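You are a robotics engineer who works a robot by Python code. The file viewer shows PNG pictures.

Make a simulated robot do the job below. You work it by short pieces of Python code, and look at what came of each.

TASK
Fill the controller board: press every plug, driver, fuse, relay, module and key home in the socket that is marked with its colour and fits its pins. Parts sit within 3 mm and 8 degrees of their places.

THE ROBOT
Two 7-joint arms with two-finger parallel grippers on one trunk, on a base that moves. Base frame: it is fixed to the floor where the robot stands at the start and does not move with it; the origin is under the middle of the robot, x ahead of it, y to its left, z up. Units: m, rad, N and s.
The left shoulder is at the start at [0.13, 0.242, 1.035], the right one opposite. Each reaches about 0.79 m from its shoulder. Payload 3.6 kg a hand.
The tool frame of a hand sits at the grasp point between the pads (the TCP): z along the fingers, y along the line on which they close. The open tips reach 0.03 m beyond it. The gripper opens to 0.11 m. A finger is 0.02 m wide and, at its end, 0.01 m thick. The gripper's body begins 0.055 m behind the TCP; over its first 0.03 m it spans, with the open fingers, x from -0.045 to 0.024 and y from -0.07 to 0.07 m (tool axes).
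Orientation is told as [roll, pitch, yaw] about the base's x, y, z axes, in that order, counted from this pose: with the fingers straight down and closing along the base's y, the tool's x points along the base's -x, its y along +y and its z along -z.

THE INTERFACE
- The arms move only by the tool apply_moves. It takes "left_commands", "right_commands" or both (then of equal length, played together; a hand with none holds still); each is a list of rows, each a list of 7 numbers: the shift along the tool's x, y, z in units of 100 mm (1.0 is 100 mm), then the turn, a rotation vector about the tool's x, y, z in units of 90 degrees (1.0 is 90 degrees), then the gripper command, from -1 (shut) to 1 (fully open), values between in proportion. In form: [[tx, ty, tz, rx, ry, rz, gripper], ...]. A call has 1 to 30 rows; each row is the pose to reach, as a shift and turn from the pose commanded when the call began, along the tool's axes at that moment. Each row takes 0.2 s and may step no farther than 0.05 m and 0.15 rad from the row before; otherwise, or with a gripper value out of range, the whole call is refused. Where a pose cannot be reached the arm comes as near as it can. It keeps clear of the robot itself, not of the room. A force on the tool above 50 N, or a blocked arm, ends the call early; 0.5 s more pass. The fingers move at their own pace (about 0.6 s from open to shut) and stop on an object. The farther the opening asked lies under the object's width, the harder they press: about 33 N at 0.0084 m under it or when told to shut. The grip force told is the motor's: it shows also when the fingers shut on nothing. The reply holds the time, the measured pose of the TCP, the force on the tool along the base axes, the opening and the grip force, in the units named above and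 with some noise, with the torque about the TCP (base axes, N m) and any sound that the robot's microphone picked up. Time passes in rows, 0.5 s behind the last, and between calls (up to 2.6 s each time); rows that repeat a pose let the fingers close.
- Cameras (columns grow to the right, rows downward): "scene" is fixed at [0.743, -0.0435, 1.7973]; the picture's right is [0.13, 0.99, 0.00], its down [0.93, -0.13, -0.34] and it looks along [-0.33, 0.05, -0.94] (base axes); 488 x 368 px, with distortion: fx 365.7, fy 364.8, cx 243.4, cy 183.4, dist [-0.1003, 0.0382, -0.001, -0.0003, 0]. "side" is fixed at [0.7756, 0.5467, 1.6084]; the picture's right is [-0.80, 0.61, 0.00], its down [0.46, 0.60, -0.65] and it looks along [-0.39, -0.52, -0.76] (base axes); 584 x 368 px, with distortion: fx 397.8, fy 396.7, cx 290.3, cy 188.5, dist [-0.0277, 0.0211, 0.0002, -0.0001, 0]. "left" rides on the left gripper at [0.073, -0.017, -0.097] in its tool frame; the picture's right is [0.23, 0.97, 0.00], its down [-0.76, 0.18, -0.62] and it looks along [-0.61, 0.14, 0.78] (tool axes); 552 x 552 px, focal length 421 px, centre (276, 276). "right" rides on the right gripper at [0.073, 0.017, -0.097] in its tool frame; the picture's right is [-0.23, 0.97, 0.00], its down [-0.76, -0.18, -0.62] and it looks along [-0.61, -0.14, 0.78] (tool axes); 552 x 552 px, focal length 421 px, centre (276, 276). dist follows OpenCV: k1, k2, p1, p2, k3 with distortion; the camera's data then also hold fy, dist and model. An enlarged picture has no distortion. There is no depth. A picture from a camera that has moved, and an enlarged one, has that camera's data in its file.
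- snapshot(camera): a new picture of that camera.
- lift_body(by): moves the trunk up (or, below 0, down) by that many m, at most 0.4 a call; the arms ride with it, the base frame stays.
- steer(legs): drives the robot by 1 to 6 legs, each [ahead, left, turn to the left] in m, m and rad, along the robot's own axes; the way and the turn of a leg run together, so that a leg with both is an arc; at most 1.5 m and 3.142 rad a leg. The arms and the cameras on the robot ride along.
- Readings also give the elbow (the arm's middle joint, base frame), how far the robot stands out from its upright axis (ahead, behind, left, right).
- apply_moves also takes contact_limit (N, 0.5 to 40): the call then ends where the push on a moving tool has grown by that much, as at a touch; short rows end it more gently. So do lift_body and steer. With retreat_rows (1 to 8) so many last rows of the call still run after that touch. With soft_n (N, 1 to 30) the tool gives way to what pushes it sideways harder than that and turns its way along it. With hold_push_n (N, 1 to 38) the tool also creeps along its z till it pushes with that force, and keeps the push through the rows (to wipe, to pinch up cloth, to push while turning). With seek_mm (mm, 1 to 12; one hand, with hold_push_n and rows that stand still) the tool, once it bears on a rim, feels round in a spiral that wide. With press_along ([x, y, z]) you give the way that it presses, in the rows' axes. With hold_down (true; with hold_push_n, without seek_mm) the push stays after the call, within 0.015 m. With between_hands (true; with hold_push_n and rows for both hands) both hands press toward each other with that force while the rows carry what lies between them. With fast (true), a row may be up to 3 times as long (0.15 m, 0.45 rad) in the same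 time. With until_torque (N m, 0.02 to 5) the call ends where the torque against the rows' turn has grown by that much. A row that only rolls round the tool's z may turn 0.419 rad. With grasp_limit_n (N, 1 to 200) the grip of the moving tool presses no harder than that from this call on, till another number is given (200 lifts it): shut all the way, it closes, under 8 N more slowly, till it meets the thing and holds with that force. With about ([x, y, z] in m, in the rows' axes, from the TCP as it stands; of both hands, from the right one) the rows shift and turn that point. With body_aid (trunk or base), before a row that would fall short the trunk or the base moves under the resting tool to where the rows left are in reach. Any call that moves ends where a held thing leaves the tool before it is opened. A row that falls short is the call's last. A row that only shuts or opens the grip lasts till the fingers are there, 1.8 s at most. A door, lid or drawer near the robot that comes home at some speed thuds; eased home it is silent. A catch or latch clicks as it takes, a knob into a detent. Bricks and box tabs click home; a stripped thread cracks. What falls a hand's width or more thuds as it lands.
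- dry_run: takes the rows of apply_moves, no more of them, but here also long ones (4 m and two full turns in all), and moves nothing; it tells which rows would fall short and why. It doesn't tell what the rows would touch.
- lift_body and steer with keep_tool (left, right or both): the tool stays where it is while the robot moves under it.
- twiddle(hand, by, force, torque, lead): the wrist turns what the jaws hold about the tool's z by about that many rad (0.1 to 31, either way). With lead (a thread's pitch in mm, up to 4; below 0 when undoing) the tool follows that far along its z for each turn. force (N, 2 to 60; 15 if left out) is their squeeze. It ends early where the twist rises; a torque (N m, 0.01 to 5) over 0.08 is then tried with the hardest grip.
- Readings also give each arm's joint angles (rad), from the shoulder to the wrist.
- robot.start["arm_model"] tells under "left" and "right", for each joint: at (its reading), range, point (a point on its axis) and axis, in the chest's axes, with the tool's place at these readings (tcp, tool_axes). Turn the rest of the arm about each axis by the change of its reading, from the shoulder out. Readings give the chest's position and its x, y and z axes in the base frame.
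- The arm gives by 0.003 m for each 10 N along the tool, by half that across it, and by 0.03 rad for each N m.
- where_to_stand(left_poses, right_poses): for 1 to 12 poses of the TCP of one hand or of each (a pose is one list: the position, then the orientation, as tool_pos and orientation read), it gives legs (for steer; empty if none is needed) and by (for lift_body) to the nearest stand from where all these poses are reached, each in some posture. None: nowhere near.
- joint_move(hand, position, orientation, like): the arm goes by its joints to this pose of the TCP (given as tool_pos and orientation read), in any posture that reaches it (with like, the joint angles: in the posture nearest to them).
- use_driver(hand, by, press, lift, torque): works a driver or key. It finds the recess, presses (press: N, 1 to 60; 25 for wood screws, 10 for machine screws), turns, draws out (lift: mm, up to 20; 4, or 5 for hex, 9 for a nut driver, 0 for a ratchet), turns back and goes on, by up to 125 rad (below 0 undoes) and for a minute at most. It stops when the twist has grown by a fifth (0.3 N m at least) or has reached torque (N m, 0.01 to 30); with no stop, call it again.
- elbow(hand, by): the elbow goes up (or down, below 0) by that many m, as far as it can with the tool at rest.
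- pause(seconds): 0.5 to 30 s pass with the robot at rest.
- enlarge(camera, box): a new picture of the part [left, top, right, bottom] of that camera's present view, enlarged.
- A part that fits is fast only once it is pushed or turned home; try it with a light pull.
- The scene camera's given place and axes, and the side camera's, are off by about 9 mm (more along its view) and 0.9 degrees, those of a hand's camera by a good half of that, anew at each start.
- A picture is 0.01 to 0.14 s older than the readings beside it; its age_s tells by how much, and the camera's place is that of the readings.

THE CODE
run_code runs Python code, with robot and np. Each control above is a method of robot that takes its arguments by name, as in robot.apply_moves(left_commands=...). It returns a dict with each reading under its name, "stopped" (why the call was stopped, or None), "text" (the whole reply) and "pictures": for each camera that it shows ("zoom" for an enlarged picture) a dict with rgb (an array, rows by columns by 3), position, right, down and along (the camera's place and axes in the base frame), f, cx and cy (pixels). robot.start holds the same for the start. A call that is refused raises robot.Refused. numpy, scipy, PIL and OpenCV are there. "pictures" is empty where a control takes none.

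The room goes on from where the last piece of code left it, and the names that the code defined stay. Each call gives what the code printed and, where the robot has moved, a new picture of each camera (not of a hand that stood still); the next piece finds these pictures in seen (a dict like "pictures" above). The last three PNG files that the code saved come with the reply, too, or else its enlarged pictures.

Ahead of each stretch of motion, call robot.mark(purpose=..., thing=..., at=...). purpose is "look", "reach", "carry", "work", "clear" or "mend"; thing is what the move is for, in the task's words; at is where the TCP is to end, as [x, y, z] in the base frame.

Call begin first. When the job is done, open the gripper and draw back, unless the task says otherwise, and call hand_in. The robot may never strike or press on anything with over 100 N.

Request:
begin()

```text
The code runs in /workdir/runs/start0.
t: 0.0
left_tool_pos: [0.4571, 0.3381, 1.0203]
left_orientation: [0.0, -0.001, 0.003]
left_contact_force: [-0.6, -0.3, 0.1]
left_ft_torque: [-0.01, 0.02, -0.01]
left_opening: 0.1097
left_grip_force: 0.0
left_joint angles: [2.48, 1.182, -1.695, 1.96, 2.861, -2.396, 1.733]
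left_elbow: [0.2537, 0.5185, 1.113]
right_tool_pos: [0.4042, -0.0761, 1.0819]
right_orientation: [0.0, 0.002, 0.0]
right_contact_force: [-0.6, -0.1, 0.5]
right_ft_torque: [0.0, -0.01, 0.02]
right_opening: 0.1103
right_grip_force: 0.1
right_joint angles: [2.541, 0.468, -1.508, 1.894, -1.616, 2.11, -2.372]
right_elbow: [0.3588, -0.3538, 1.2152]
trunk travel left (down, up): [-0.154, 0.609]
robot x, y, heading: [0.0002, 0.0033, -0.0]
stands out: [0.51, 0.27, 0.587, 0.414]
chest position: [0.1111, -0.0001, 1.0415]
chest axes: [[0.9515, 0.0, -0.3077], [0.0, 1.0, -0.0001], [0.3077, 0.0001, 0.9515]]
at 0 s; pictures: scene, right, left, side
```

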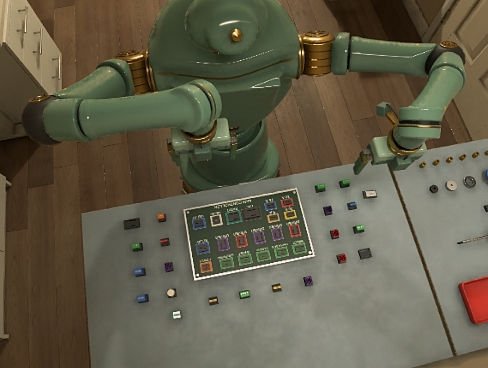

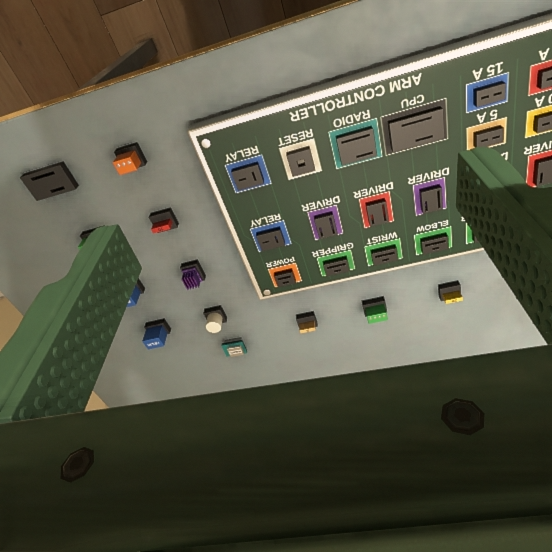

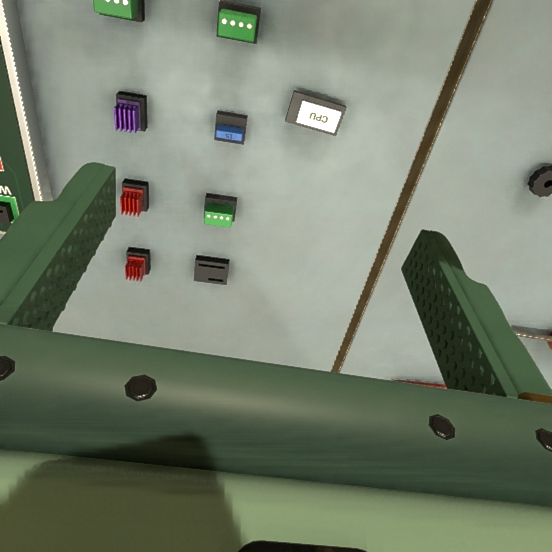

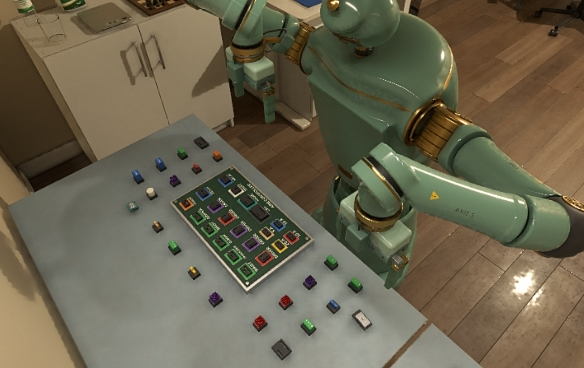

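```python
import cv2
from PIL import Image
print(robot.start.keys())
for k,v in robot.start['pictures'].items():
    print(k,{a:(b if a!='rgb' else b.shape) for a,b in v.items()})
print(robot.start['arm_model'])
r=robot.enlarge(camera='scene',box=[175,178,325,292]); Z1=r['pictures']['zoom']
print({a:(b if a!='rgb' else b.shape) for a,b in Z1.items()})
r=robot.enlarge(camera='scene',box=[110,200,220,330]); Z2=r['pictures']['zoom']
r=robot.enlarge(camera='scene',box=[290,170,400,300]); Z3=r['pictures']['zoom']
```

```text
dict_keys(['stopped', 'text', 't', 'left_tool_pos', 'left_orientation', 'left_contact_force', 'left_ft_torque', 'left_opening', 'left_grip_force', 'left_joint angles', 'left_elbow', 'right_tool_pos', 'right_orientation', 'right_contact_force', 'right_ft_torque', 'right_opening', 'right_grip_force', 'right_joint angles', 'right_elbow', 'trunk travel left (down, up)', 'robot x, y, heading', 'stands out', 'chest position', 'chest axes', 'pictures', 'arm_model'])
scene {'position': array([ 0.743 , -0.0435,  1.7973]), 'right': array([0.1339, 0.991 , 0.    ]), 'down': array([ 0.933 , -0.126 , -0.3371]), 'along': array([-0.3341,  0.0451, -0.9415]), 'f': 365.7, 'cx': 243.4, 'cy': 183.4, 'fy': 364.8, 'dist': array([-0.1003,  0.0382, -0.001 , -0.0003,  0.    ]), 'model': 'radial', 'age_s': 0.081, 'rgb': (368, 488, 3)}
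right {'position': array([ 0.3319, -0.0602,  1.1801]), 'right': array([ 0.2265,  0.974 , -0.0013]), 'down': array([ 0.7624, -0.1765,  0.6225]), 'along': array([ 0.6061, -0.1421, -0.7826]), 'f': 420.9, 'cx': 276.0, 'cy': 276.0, 'age_s': 0.029, 'rgb': (552, 552, 3)}
left {'position': array([0.3846, 0.3217, 1.1173]), 'right': array([-2.272e-01,  9.739e-01,  4.000e-04]), 'down': array([0.7616, 0.1774, 0.6233]), 'along': array([ 0.6069,  0.142 , -0.782 ]), 'f': 420.9, 'cx': 276.0, 'cy': 276.0, 'age_s': 0.034, 'rgb': (552, 552, 3)}
side {'position': array([0.7756, 0.5467, 1.6084]), 'right': array([-0.7953,  0.6062,  0.    ]), 'down': array([ 0.4604,  0.604 , -0.6506]), 'along': array([-0.3943, -0.5174, -0.7595]), 'f': 397.8, 'cx': 290.3, 'cy': 188.5, 'fy': 396.7, 'dist': array([-0.0277,  0.0211,  0.0002, -0.0001,  0.    ]), 'model': 'radial', 'age_s': 0.068, 'rgb': (368, 584, 3)}
{'left': {'at': [2.48081, 1.18089, -1.69541, 1.96, 2.8599, -2.39704, 1.73329], 'range': [[-1.15192, 2.96706], [-0.40143, 2.56563], [-2.56563, 2.56563], [0.03491, 2.51327], [-2.86234, 2.86234], [-2.86234, 2.86234], [-3.00197, 3.00197]], 'point': [[0.0193, 0.1736, 0.0001], [0.0193, 0.2416, 0.0001], [0.0411, 0.3282, 0.0283], [0.1113, 0.5192, 0.1128], [0.1731, 0.4754, 0.1729], [0.2755, 0.3383, 0.2681], [0.2925, 0.3383, 0.2157]], 'axis': [[0.0, -1.0, -0.0001], [-0.7899, -0.0001, 0.6133], [-0.2331, -0.9249, -0.3004], [0.7132, 0.0474, -0.6993], [-0.5232, 0.7, -0.4861], [-0.9672, 0.1392, 0.2124], [-0.3082, 0.0, 0.9513]], 'slides': [False, False, False, False, False, False, False], 'tcp': [0.3341, 0.3383, 0.0873], 'tool_axes': [[-0.9513, -0.0011, -0.3082], [-0.001, 1.0, -0.0003], [0.3082, 0.0, -0.9513]]}, 'right': {'at': [2.54085, 0.4681, -1.50884, 1.89368, -1.61617, 2.1094, -2.37225], 'range': [[-1.15192, 2.96706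], [-0.40143, 2.56563], [-2.56563, 2.56563], [0.03491, 2.51327], [-2.86234, 2.86234], [-2.86234, 2.86234], [-3.00197, 3.00197]], 'point': [[0.0193, -0.1738, 0.0001], [0.0193, -0.2418, 0.0001], [0.0664, -0.2841, 0.069], [0.1824, -0.3566, 0.2417], [0.2013, -0.2698, 0.2799], [0.2077, -0.0764, 0.3096], [0.2246, -0.0764, 0.2573]], 'axis': [[0.0, -1.0, -0.0001], [0.8253, 0.0001, -0.5647], [0.504, -0.4512, 0.7365], [-0.8395, -0.0554, 0.5405], [0.0327, 0.9878, 0.152], [-0.4199, 0.6219, -0.661], [0.3072, 0.0002, -0.9517]], 'slides': [False, False, False, False, False, False, False], 'tcp': [0.266, -0.0764, 0.1288], 'tool_axes': [[-0.9517, -0.0003, -0.3072], [-0.0003, 1.0, 0.0001], [0.3072, 0.0002, -0.9517]]}}
{'position': array([ 0.743 , -0.0435,  1.7973]), 'right': array([0.1339, 0.991 , 0.    ]), 'down': array([ 0.933 , -0.126 , -0.3371]), 'along': array([-0.3341,  0.0451, -0.9415]), 'f': 1173.2, 'cx': 222.2, 'cy': 17.6, 'age_s': 0.081, 'rgb': (372, 488, 3)}
at 0 s; pictures: 002_zoom.png, 003_zoom.png, 004_zoom.png
```

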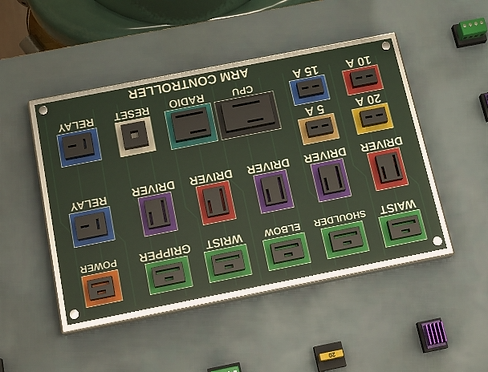

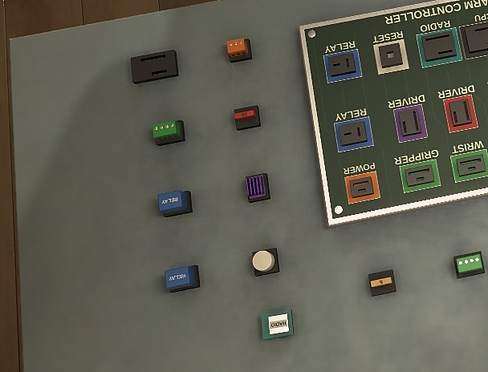

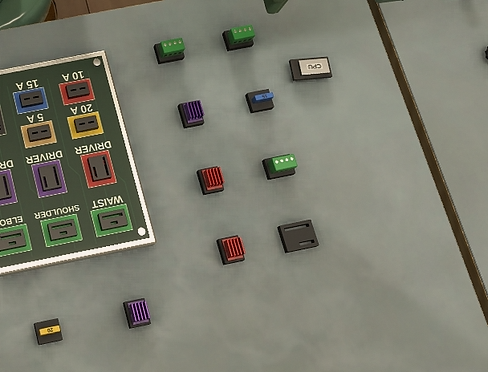

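```python
import pickle,os
def zoom(cam,box):
    return robot.enlarge(camera=cam,box=[int(b) for b in box])['pictures']['zoom']
def save(img,name,scale=1):
    im=Image.fromarray(np.ascontiguousarray(img))
    if scale!=1: im=im.resize((int(im.width*scale),int(im.height*scale)),Image.LANCZOS)
    im.save(name)
A=zoom('right',[210,120,350,260]);B=zoom('right',[320,80,460,220]);C=zoom('right',[240,180,400,340])
save(A['rgb'],'a.png',1.6);save(B['rgb'],'b.png',1.6);save(C['rgb'],'c.png',1.6)
print(A['rgb'].shape,A['f'])
```

```text
(552, 552, 3) 1659.6
at 0 s; pictures: a.png, b.png, c.png
```

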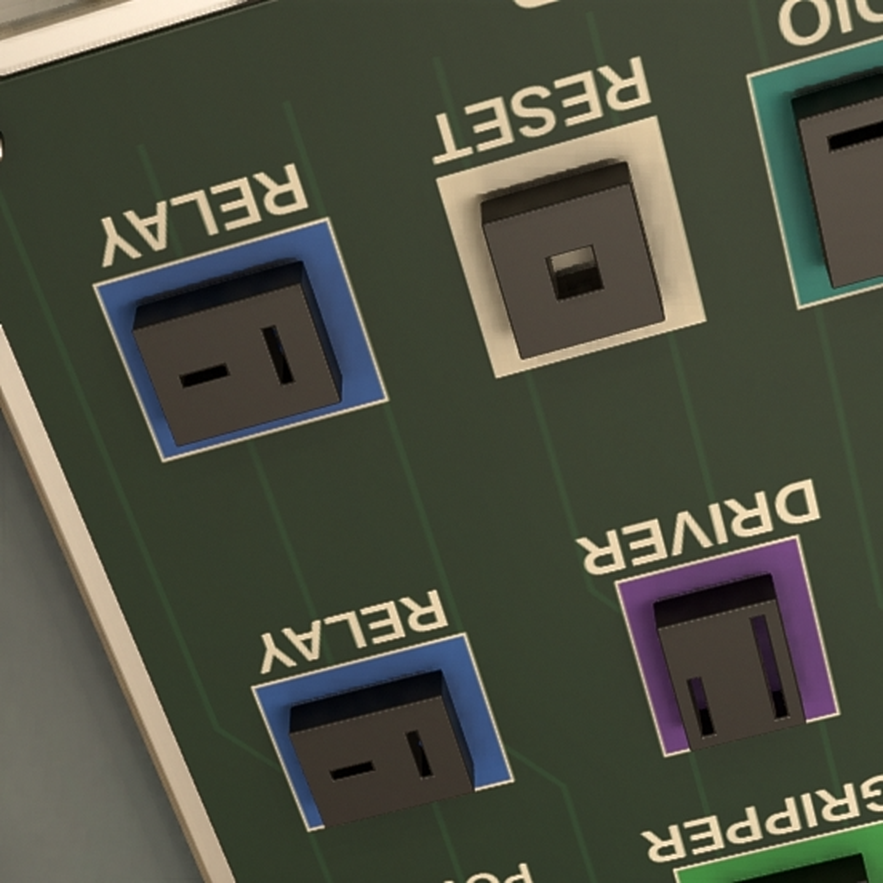

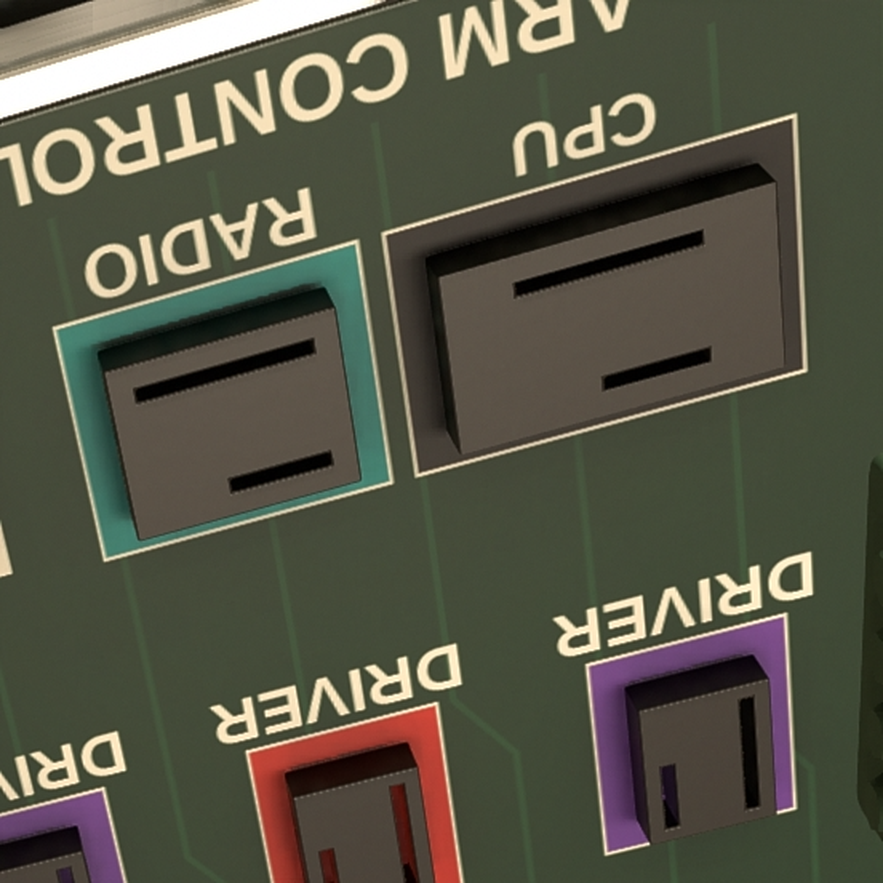

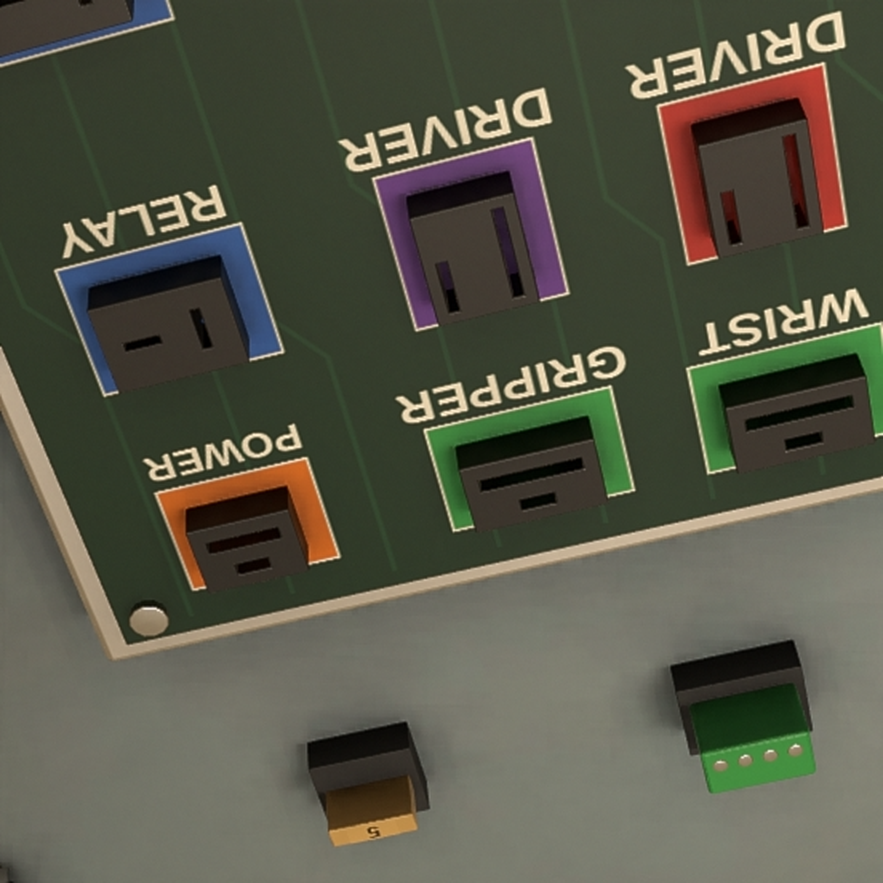

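```python
A=zoom('right',[10,120,190,300]);B=zoom('right',[110,240,260,390]);C=zoom('right',[410,30,552,172])
save(A['rgb'],'a.png',1.6);save(B['rgb'],'b.png',1.6);save(C['rgb'],'c.png',1.6)
```

```text
at 0 s; pictures: a.png, b.png, c.png
```

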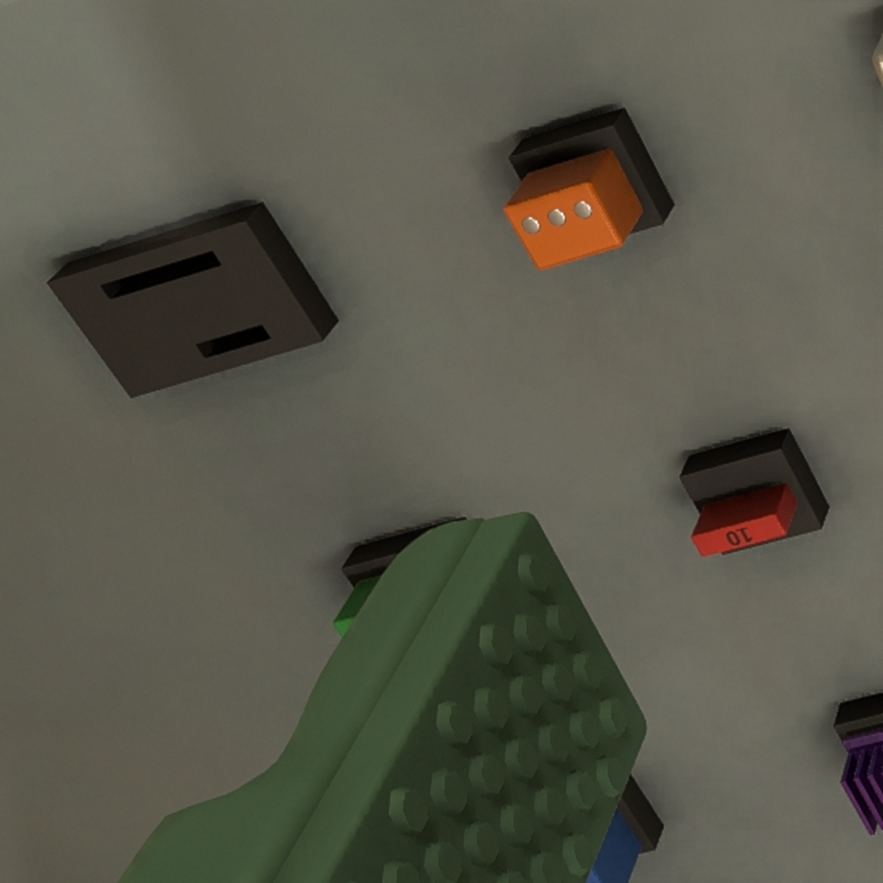

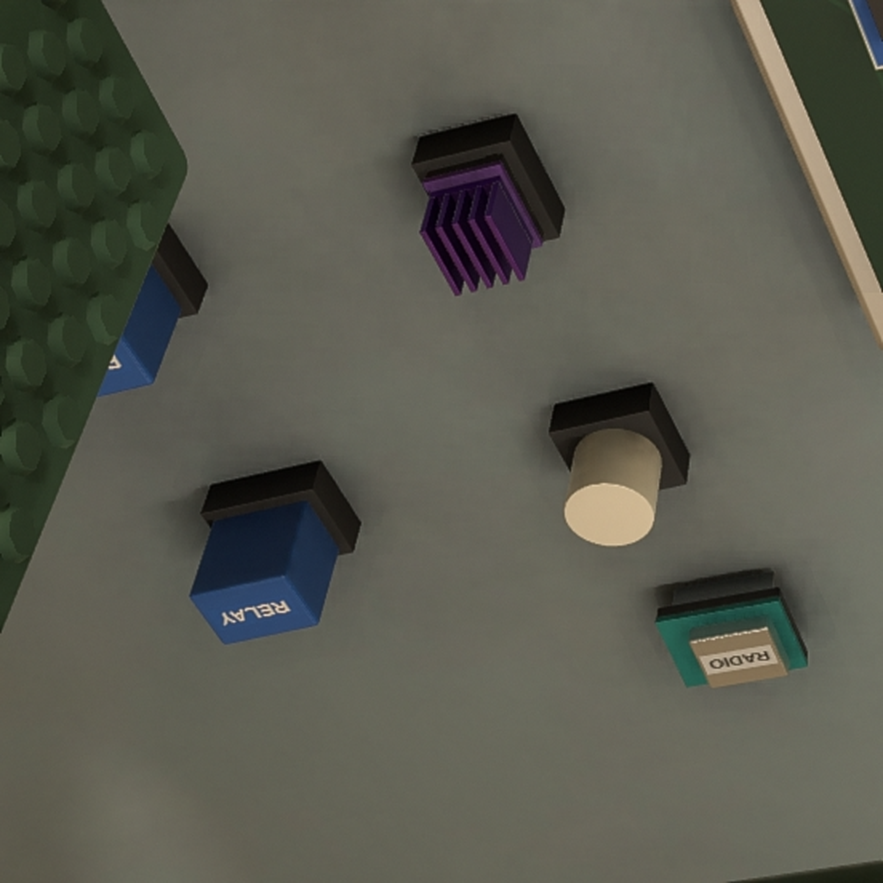

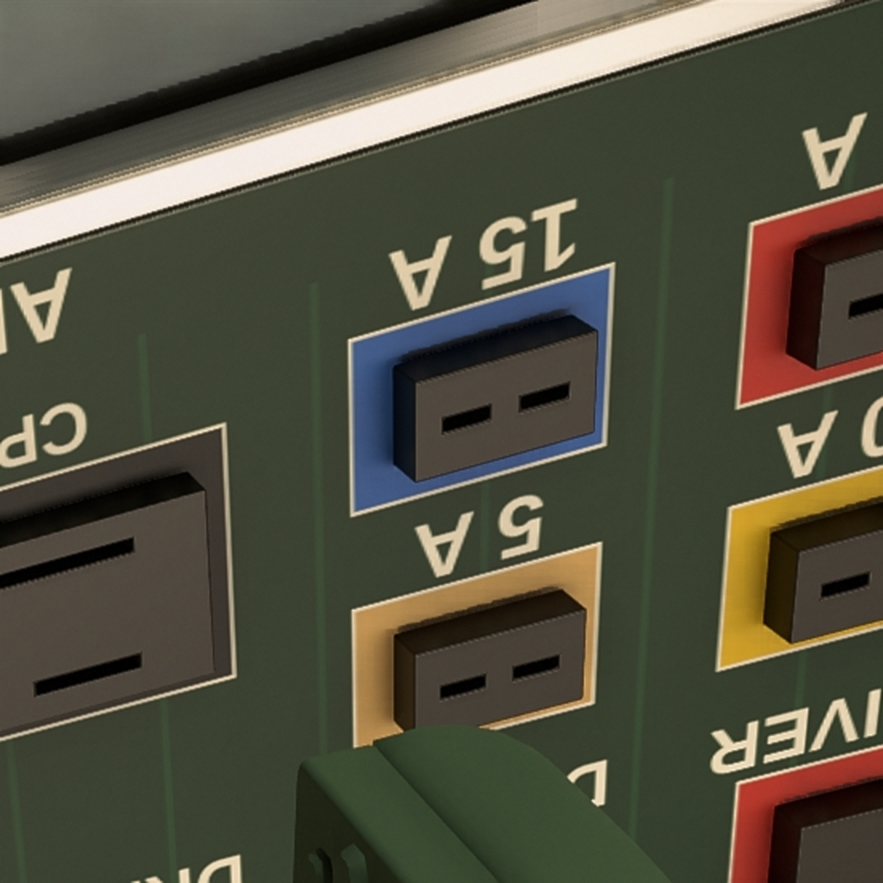

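```python
A=zoom('left',[85,0,265,180]);B=zoom('left',[100,160,250,310]);C=zoom('left',[200,50,360,210])
save(A['rgb'],'a.png',1.6);save(B['rgb'],'b.png',1.6);save(C['rgb'],'c.png',1.6)
```

```text
at 0 s; pictures: a.png, b.png, c.png
```

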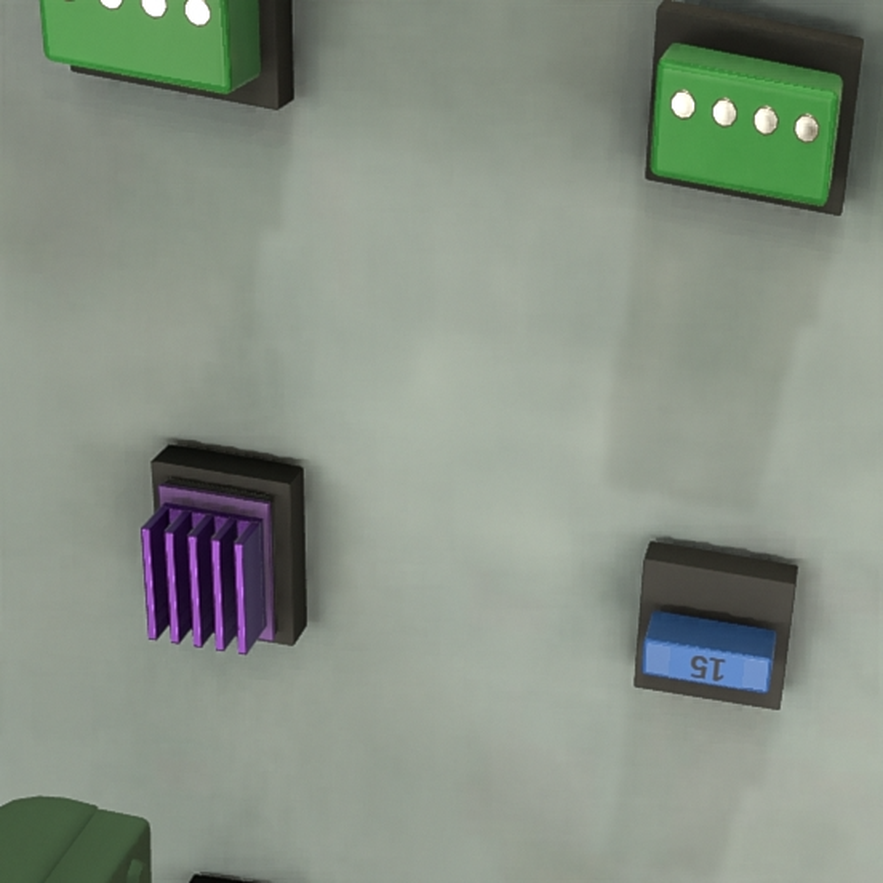

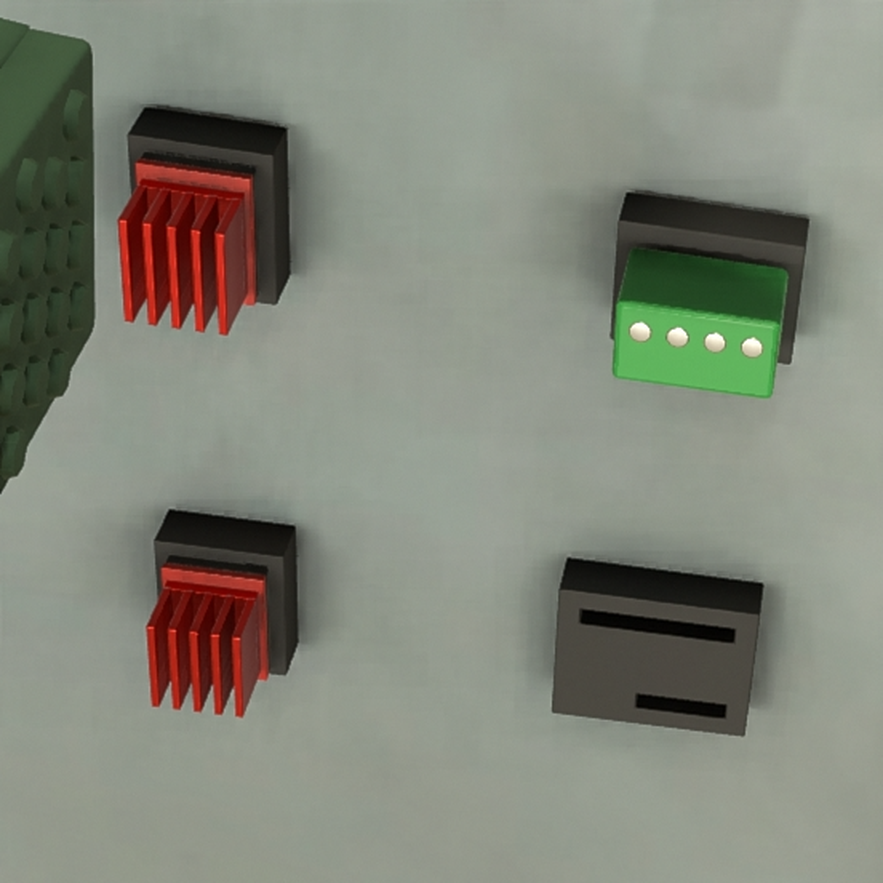

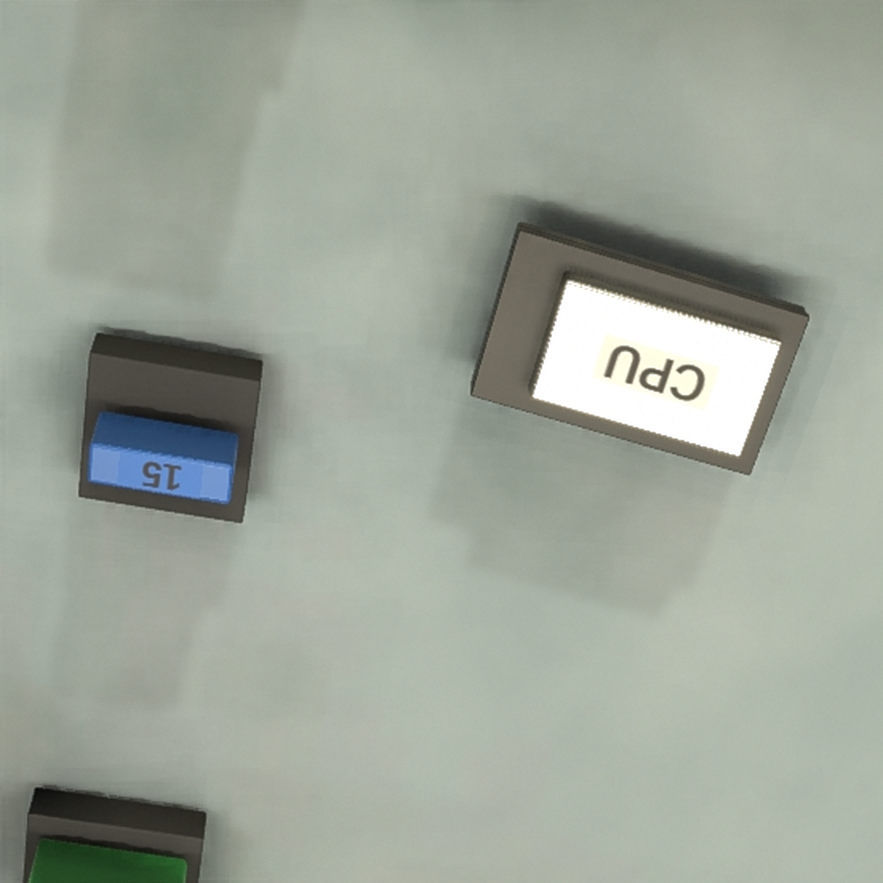

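```python
from scipy.spatial.transform import Rotation as Rot
from scipy.optimize import least_squares
import time
def camR(p):
    R=np.array([p['right'],p['down'],p['along']]).T
    u,s,vt=np.linalg.svd(R); return u@vt
def tiles(cam,x0,y0,x1,y1,w,h,ov=6):
    out=[]
    nx=int(np.ceil((x1-x0-ov)/(w-ov))); ny=int(np.ceil((y1-y0-ov)/(h-ov)))
    for j in range(ny):
        for i in range(nx):
            a=x0+(x1-x0-w)*i/max(nx-1,1); b=y0+(y1-y0-h)*j/max(ny-1,1)
            out.append(zoom(cam,[round(a),round(b),round(a)+w,round(b)+h]))
    return out
t0=time.time()
TS=tiles('scene',115,170,390,330,84,63)
TD=tiles('side',120,130,380,366,100,63)
TR=tiles('right',10,20,552,370,138,138)
TL=tiles('left',0,0,400,300,138,138)
print(len(TS),len(TD),len(TR),len(TL),time.time()-t0)
for T in (TS,TD,TR,TL): print([(p['f'],p['cx'],p['cy'],p['rgb'].shape) for p in T[:3]], [p['position'] for p in T[:3]])
def mosaic(T,f=None):
    # one big pinhole picture out of tiles
    f=f or np.median([p['f'] for p in T])
    lo=np.min([[-p['cx']/p['f'],-p['cy']/p['f']] for p in T],0)
    hi=np.max([[(p['rgb'].shape[1]-p['cx'])/p['f'],(p['rgb'].shape[0]-p['cy'])/p['f']] for p in T],0)
    cx,cy=np.round(-lo*f); W,H=np.ceil((hi-lo)*f).astype(int)
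    img=np.zeros((H,W,3),np.uint8); best=np.zeros((H,W),np.float32)
    for p in T:
        s=f/p['f']; h,w=p['rgb'].shape[:2]
        M=np.array([[s,0,cx-s*p['cx']+0.5*(s-1)],[0,s,cy-s*p['cy']+0.5*(s-1)]])
        a=cv2.warpAffine(p['rgb'],M,(W,H),flags=cv2.INTER_CUBIC)
        yy,xx=np.mgrid[:h,:w]; d=np.minimum(np.minimum(xx,w-1-xx),np.minimum(yy,h-1-yy)).astype(np.float32)
        d=cv2.warpAffine(d,M,(W,H)); m=d>best; img[m]=a[m]; best[m]=d[m]
    return dict(rgb=img,f=f,cx=cx,cy=cy,position=np.mean([p['position'] for p in T],0),right=np.mean([p['right'] for p in T],0),down=np.mean([p['down'] for p in T],0),along=np.mean([p['along'] for p in T],0))
MS,MD,MR,ML=[mosaic(T) for T in (TS,TD,TR,TL)]
save(MS['rgb'],'a.png');save(MD['rgb'],'b.png');save(MR['rgb'],'c.png')
print([m['rgb'].shape for m in (MS,MD,MR,ML)])
```

```text
12 15 15 9 28.47844409942627
[(2081.1, 741.0, 80.9, (372, 488, 3)), (2115.1, 374.2, 80.4, (372, 488, 3)), (2110.8, 7.8, 80.4, (372, 488, 3))] [array([ 0.743 , -0.0435,  1.7973]), array([ 0.743 , -0.0435,  1.7973]), array([ 0.743 , -0.0435,  1.7973])]
[(2306.3, 991.8, 343.6, (372, 584, 3)), (2319.6, 527.4, 344.0, (372, 584, 3)), (2317.7, 60.1, 344.0, (372, 584, 3))] [array([0.7756, 0.5467, 1.6084]), array([0.7756, 0.5467, 1.6084]), array([0.7756, 0.5467, 1.6084])]
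[(1683.6, 1064.0, 1024.0, (552, 552, 3)), (1683.6, 660.0, 1024.0, (552, 552, 3)), (1683.6, 256.0, 1024.0, (552, 552, 3))] [array([ 0.3319, -0.0602,  1.1801]), array([ 0.3319, -0.0602,  1.1801]), array([ 0.3319, -0.0602,  1.1801])]
[(1683.6, 1104.0, 1104.0, (552, 552, 3)), (1683.6, 580.0, 1104.0, (552, 552, 3)), (1683.6, 56.0, 1104.0, (552, 552, 3))] [array([0.3846, 0.3217, 1.1173]), array([0.3846, 0.3217, 1.1173]), array([0.3846, 0.3217, 1.1173])]
[(942, 1606, 3), (1389, 1523, 3), (1400, 2168, 3), (1200, 1600, 3)]
at 0 s; pictures: a.png, b.png
```

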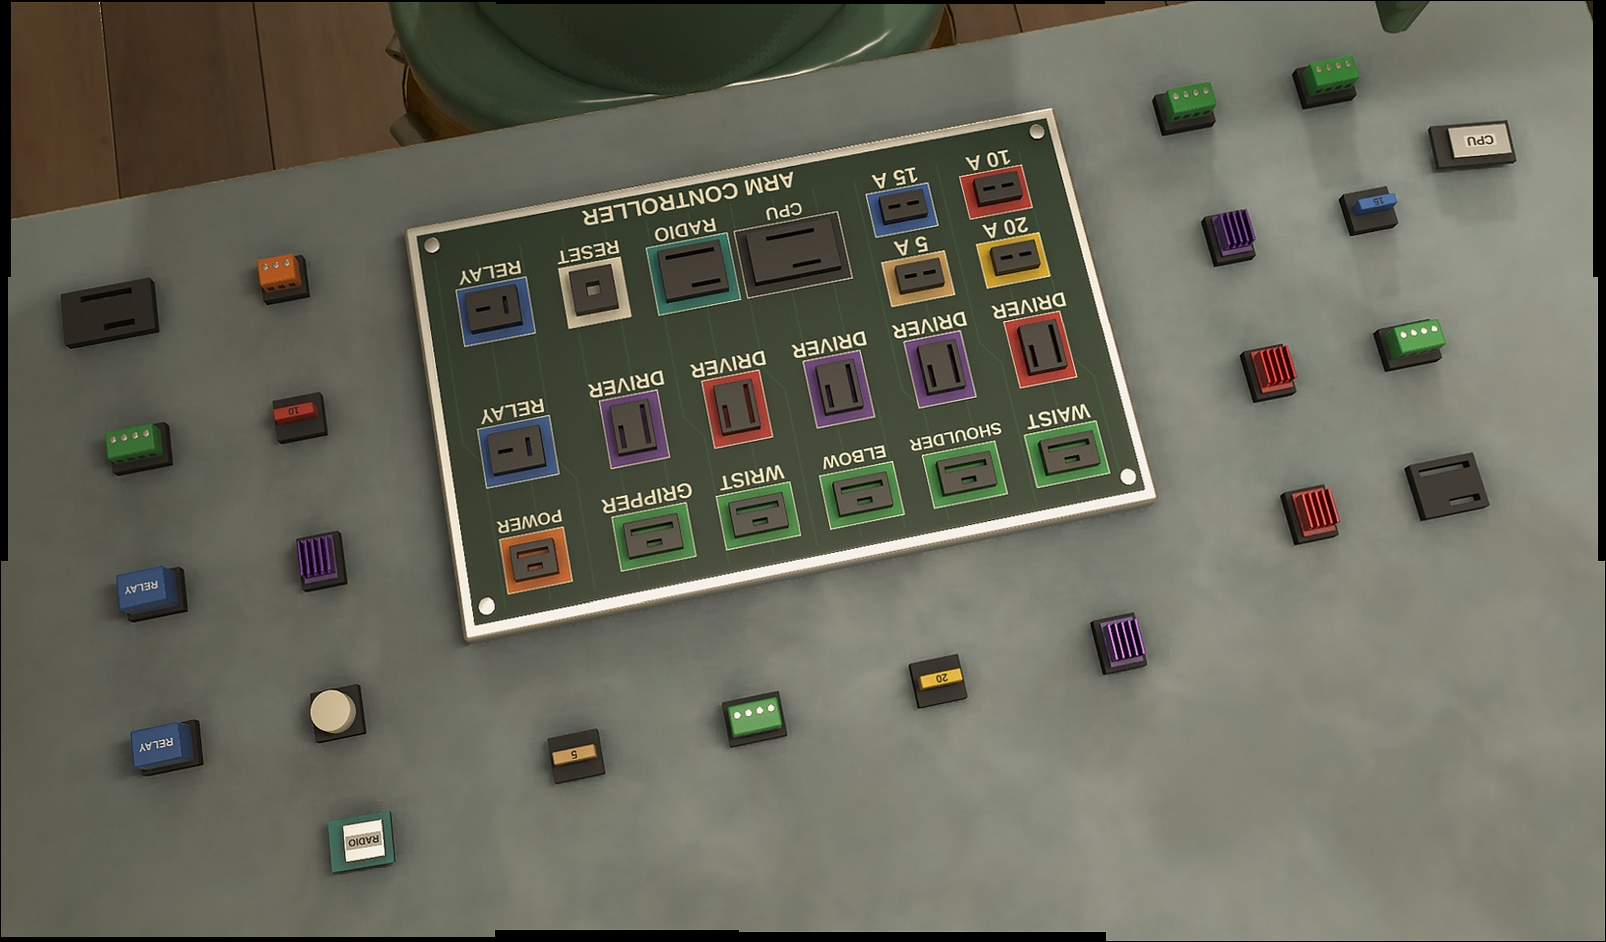

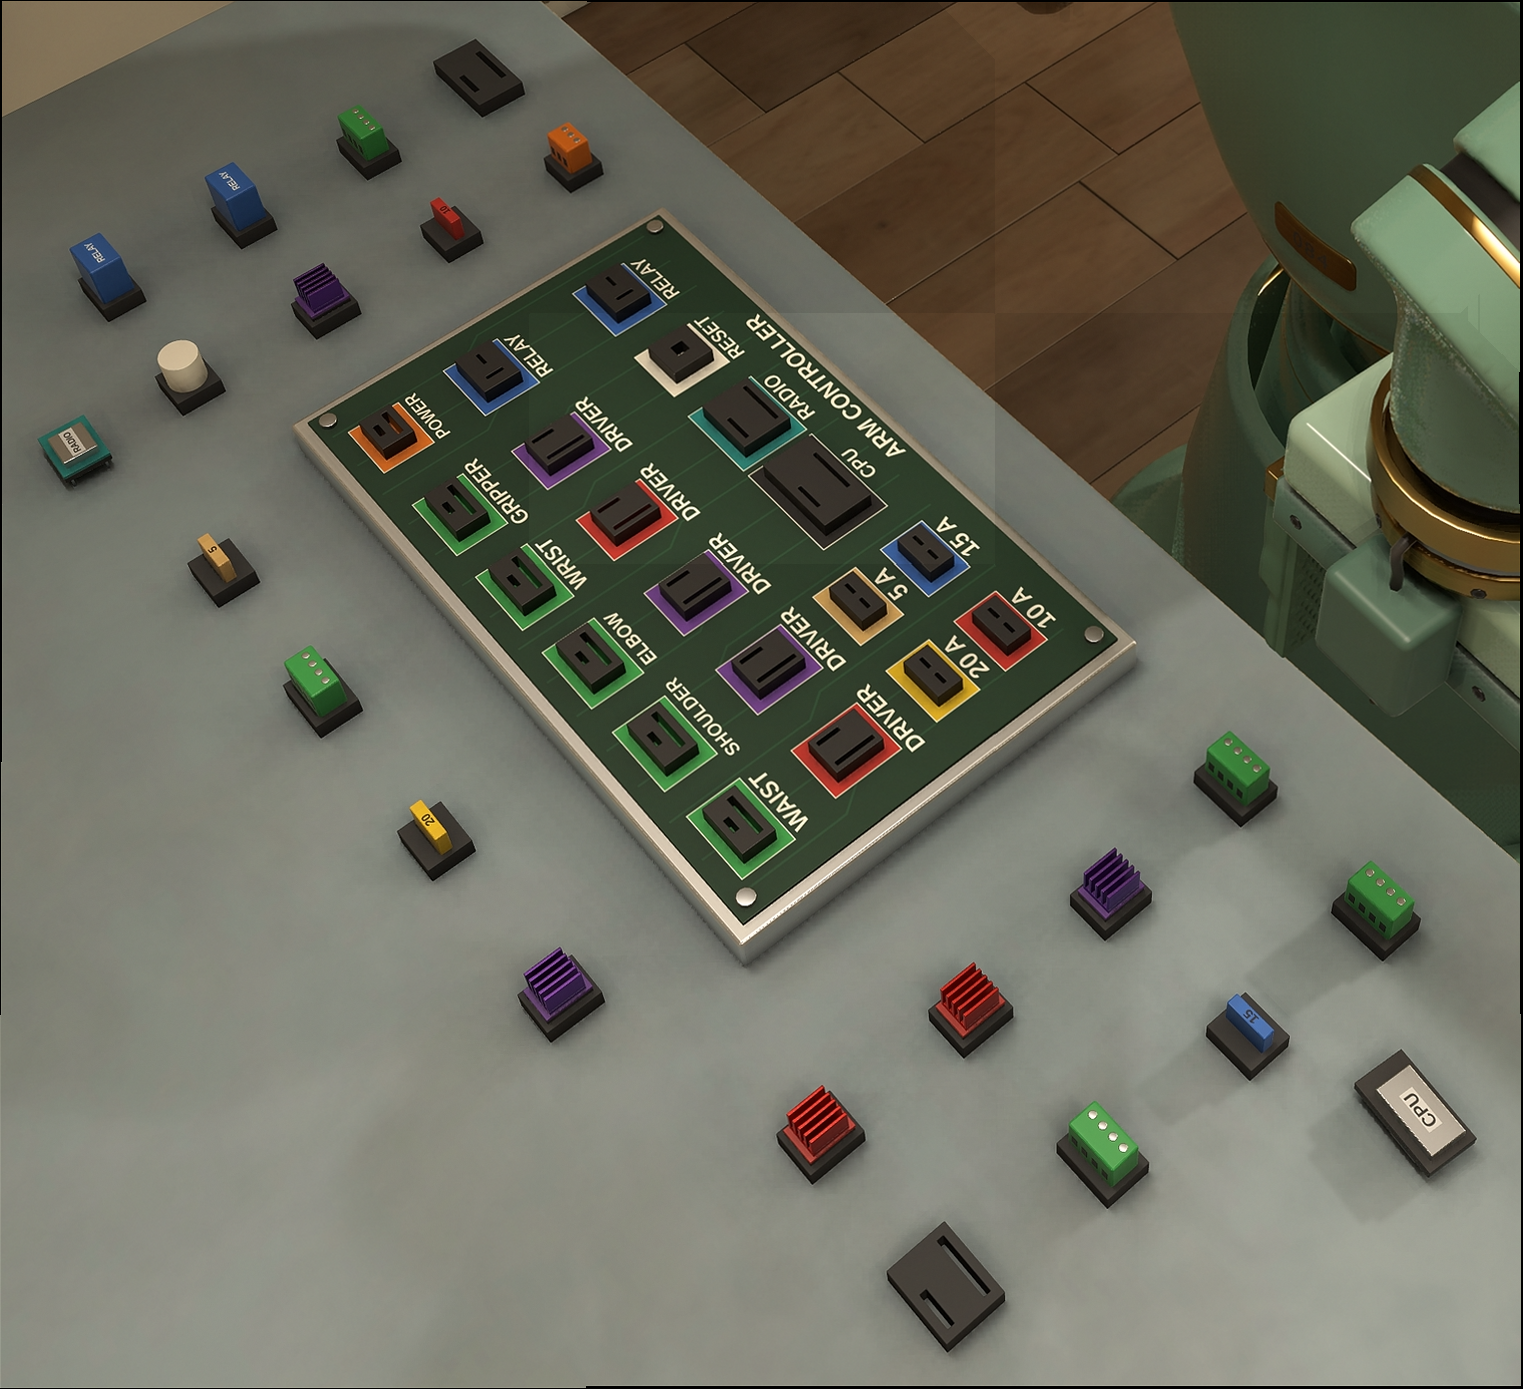

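```python
save(MR['rgb'],'a.png',0.75);save(ML['rgb'],'b.png',0.8)
for m in (MS,MD,MR,ML): print({k:v for k,v in m.items() if k!='rgb'})
```

```text
{'f': np.float64(2071.5), 'cx': np.float64(748.0), 'cy': np.float64(82.0), 'position': array([ 0.743 , -0.0435,  1.7973]), 'right': array([0.1339, 0.991 , 0.    ]), 'down': array([ 0.933 , -0.126 , -0.3371]), 'along': array([-0.3341,  0.0451, -0.9415])}
{'f': np.float64(2313.9), 'cx': np.float64(997.0), 'cy': np.float64(345.0), 'position': array([0.7756, 0.5467, 1.6084]), 'right': array([-0.7953,  0.6062,  0.    ]), 'down': array([ 0.4604,  0.604 , -0.6506]), 'along': array([-0.3943, -0.5174, -0.7595])}
{'f': np.float64(1683.6), 'cx': np.float64(1064.0), 'cy': np.float64(1024.0), 'position': array([ 0.3319, -0.0602,  1.1801]), 'right': array([ 0.2265,  0.974 , -0.0013]), 'down': array([ 0.7624, -0.1765,  0.6225]), 'along': array([ 0.6061, -0.1421, -0.7826])}
{'f': np.float64(1683.6), 'cx': np.float64(1104.0), 'cy': np.float64(1104.0), 'position': array([0.3846, 0.3217, 1.1173]), 'right': array([-2.272e-01,  9.739e-01,  4.000e-04]), 'down': array([0.7616, 0.1774, 0.6233]), 'along': array([ 0.6069,  0.142 , -0.782 ])}
at 0 s; pictures: a.png, b.png
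```

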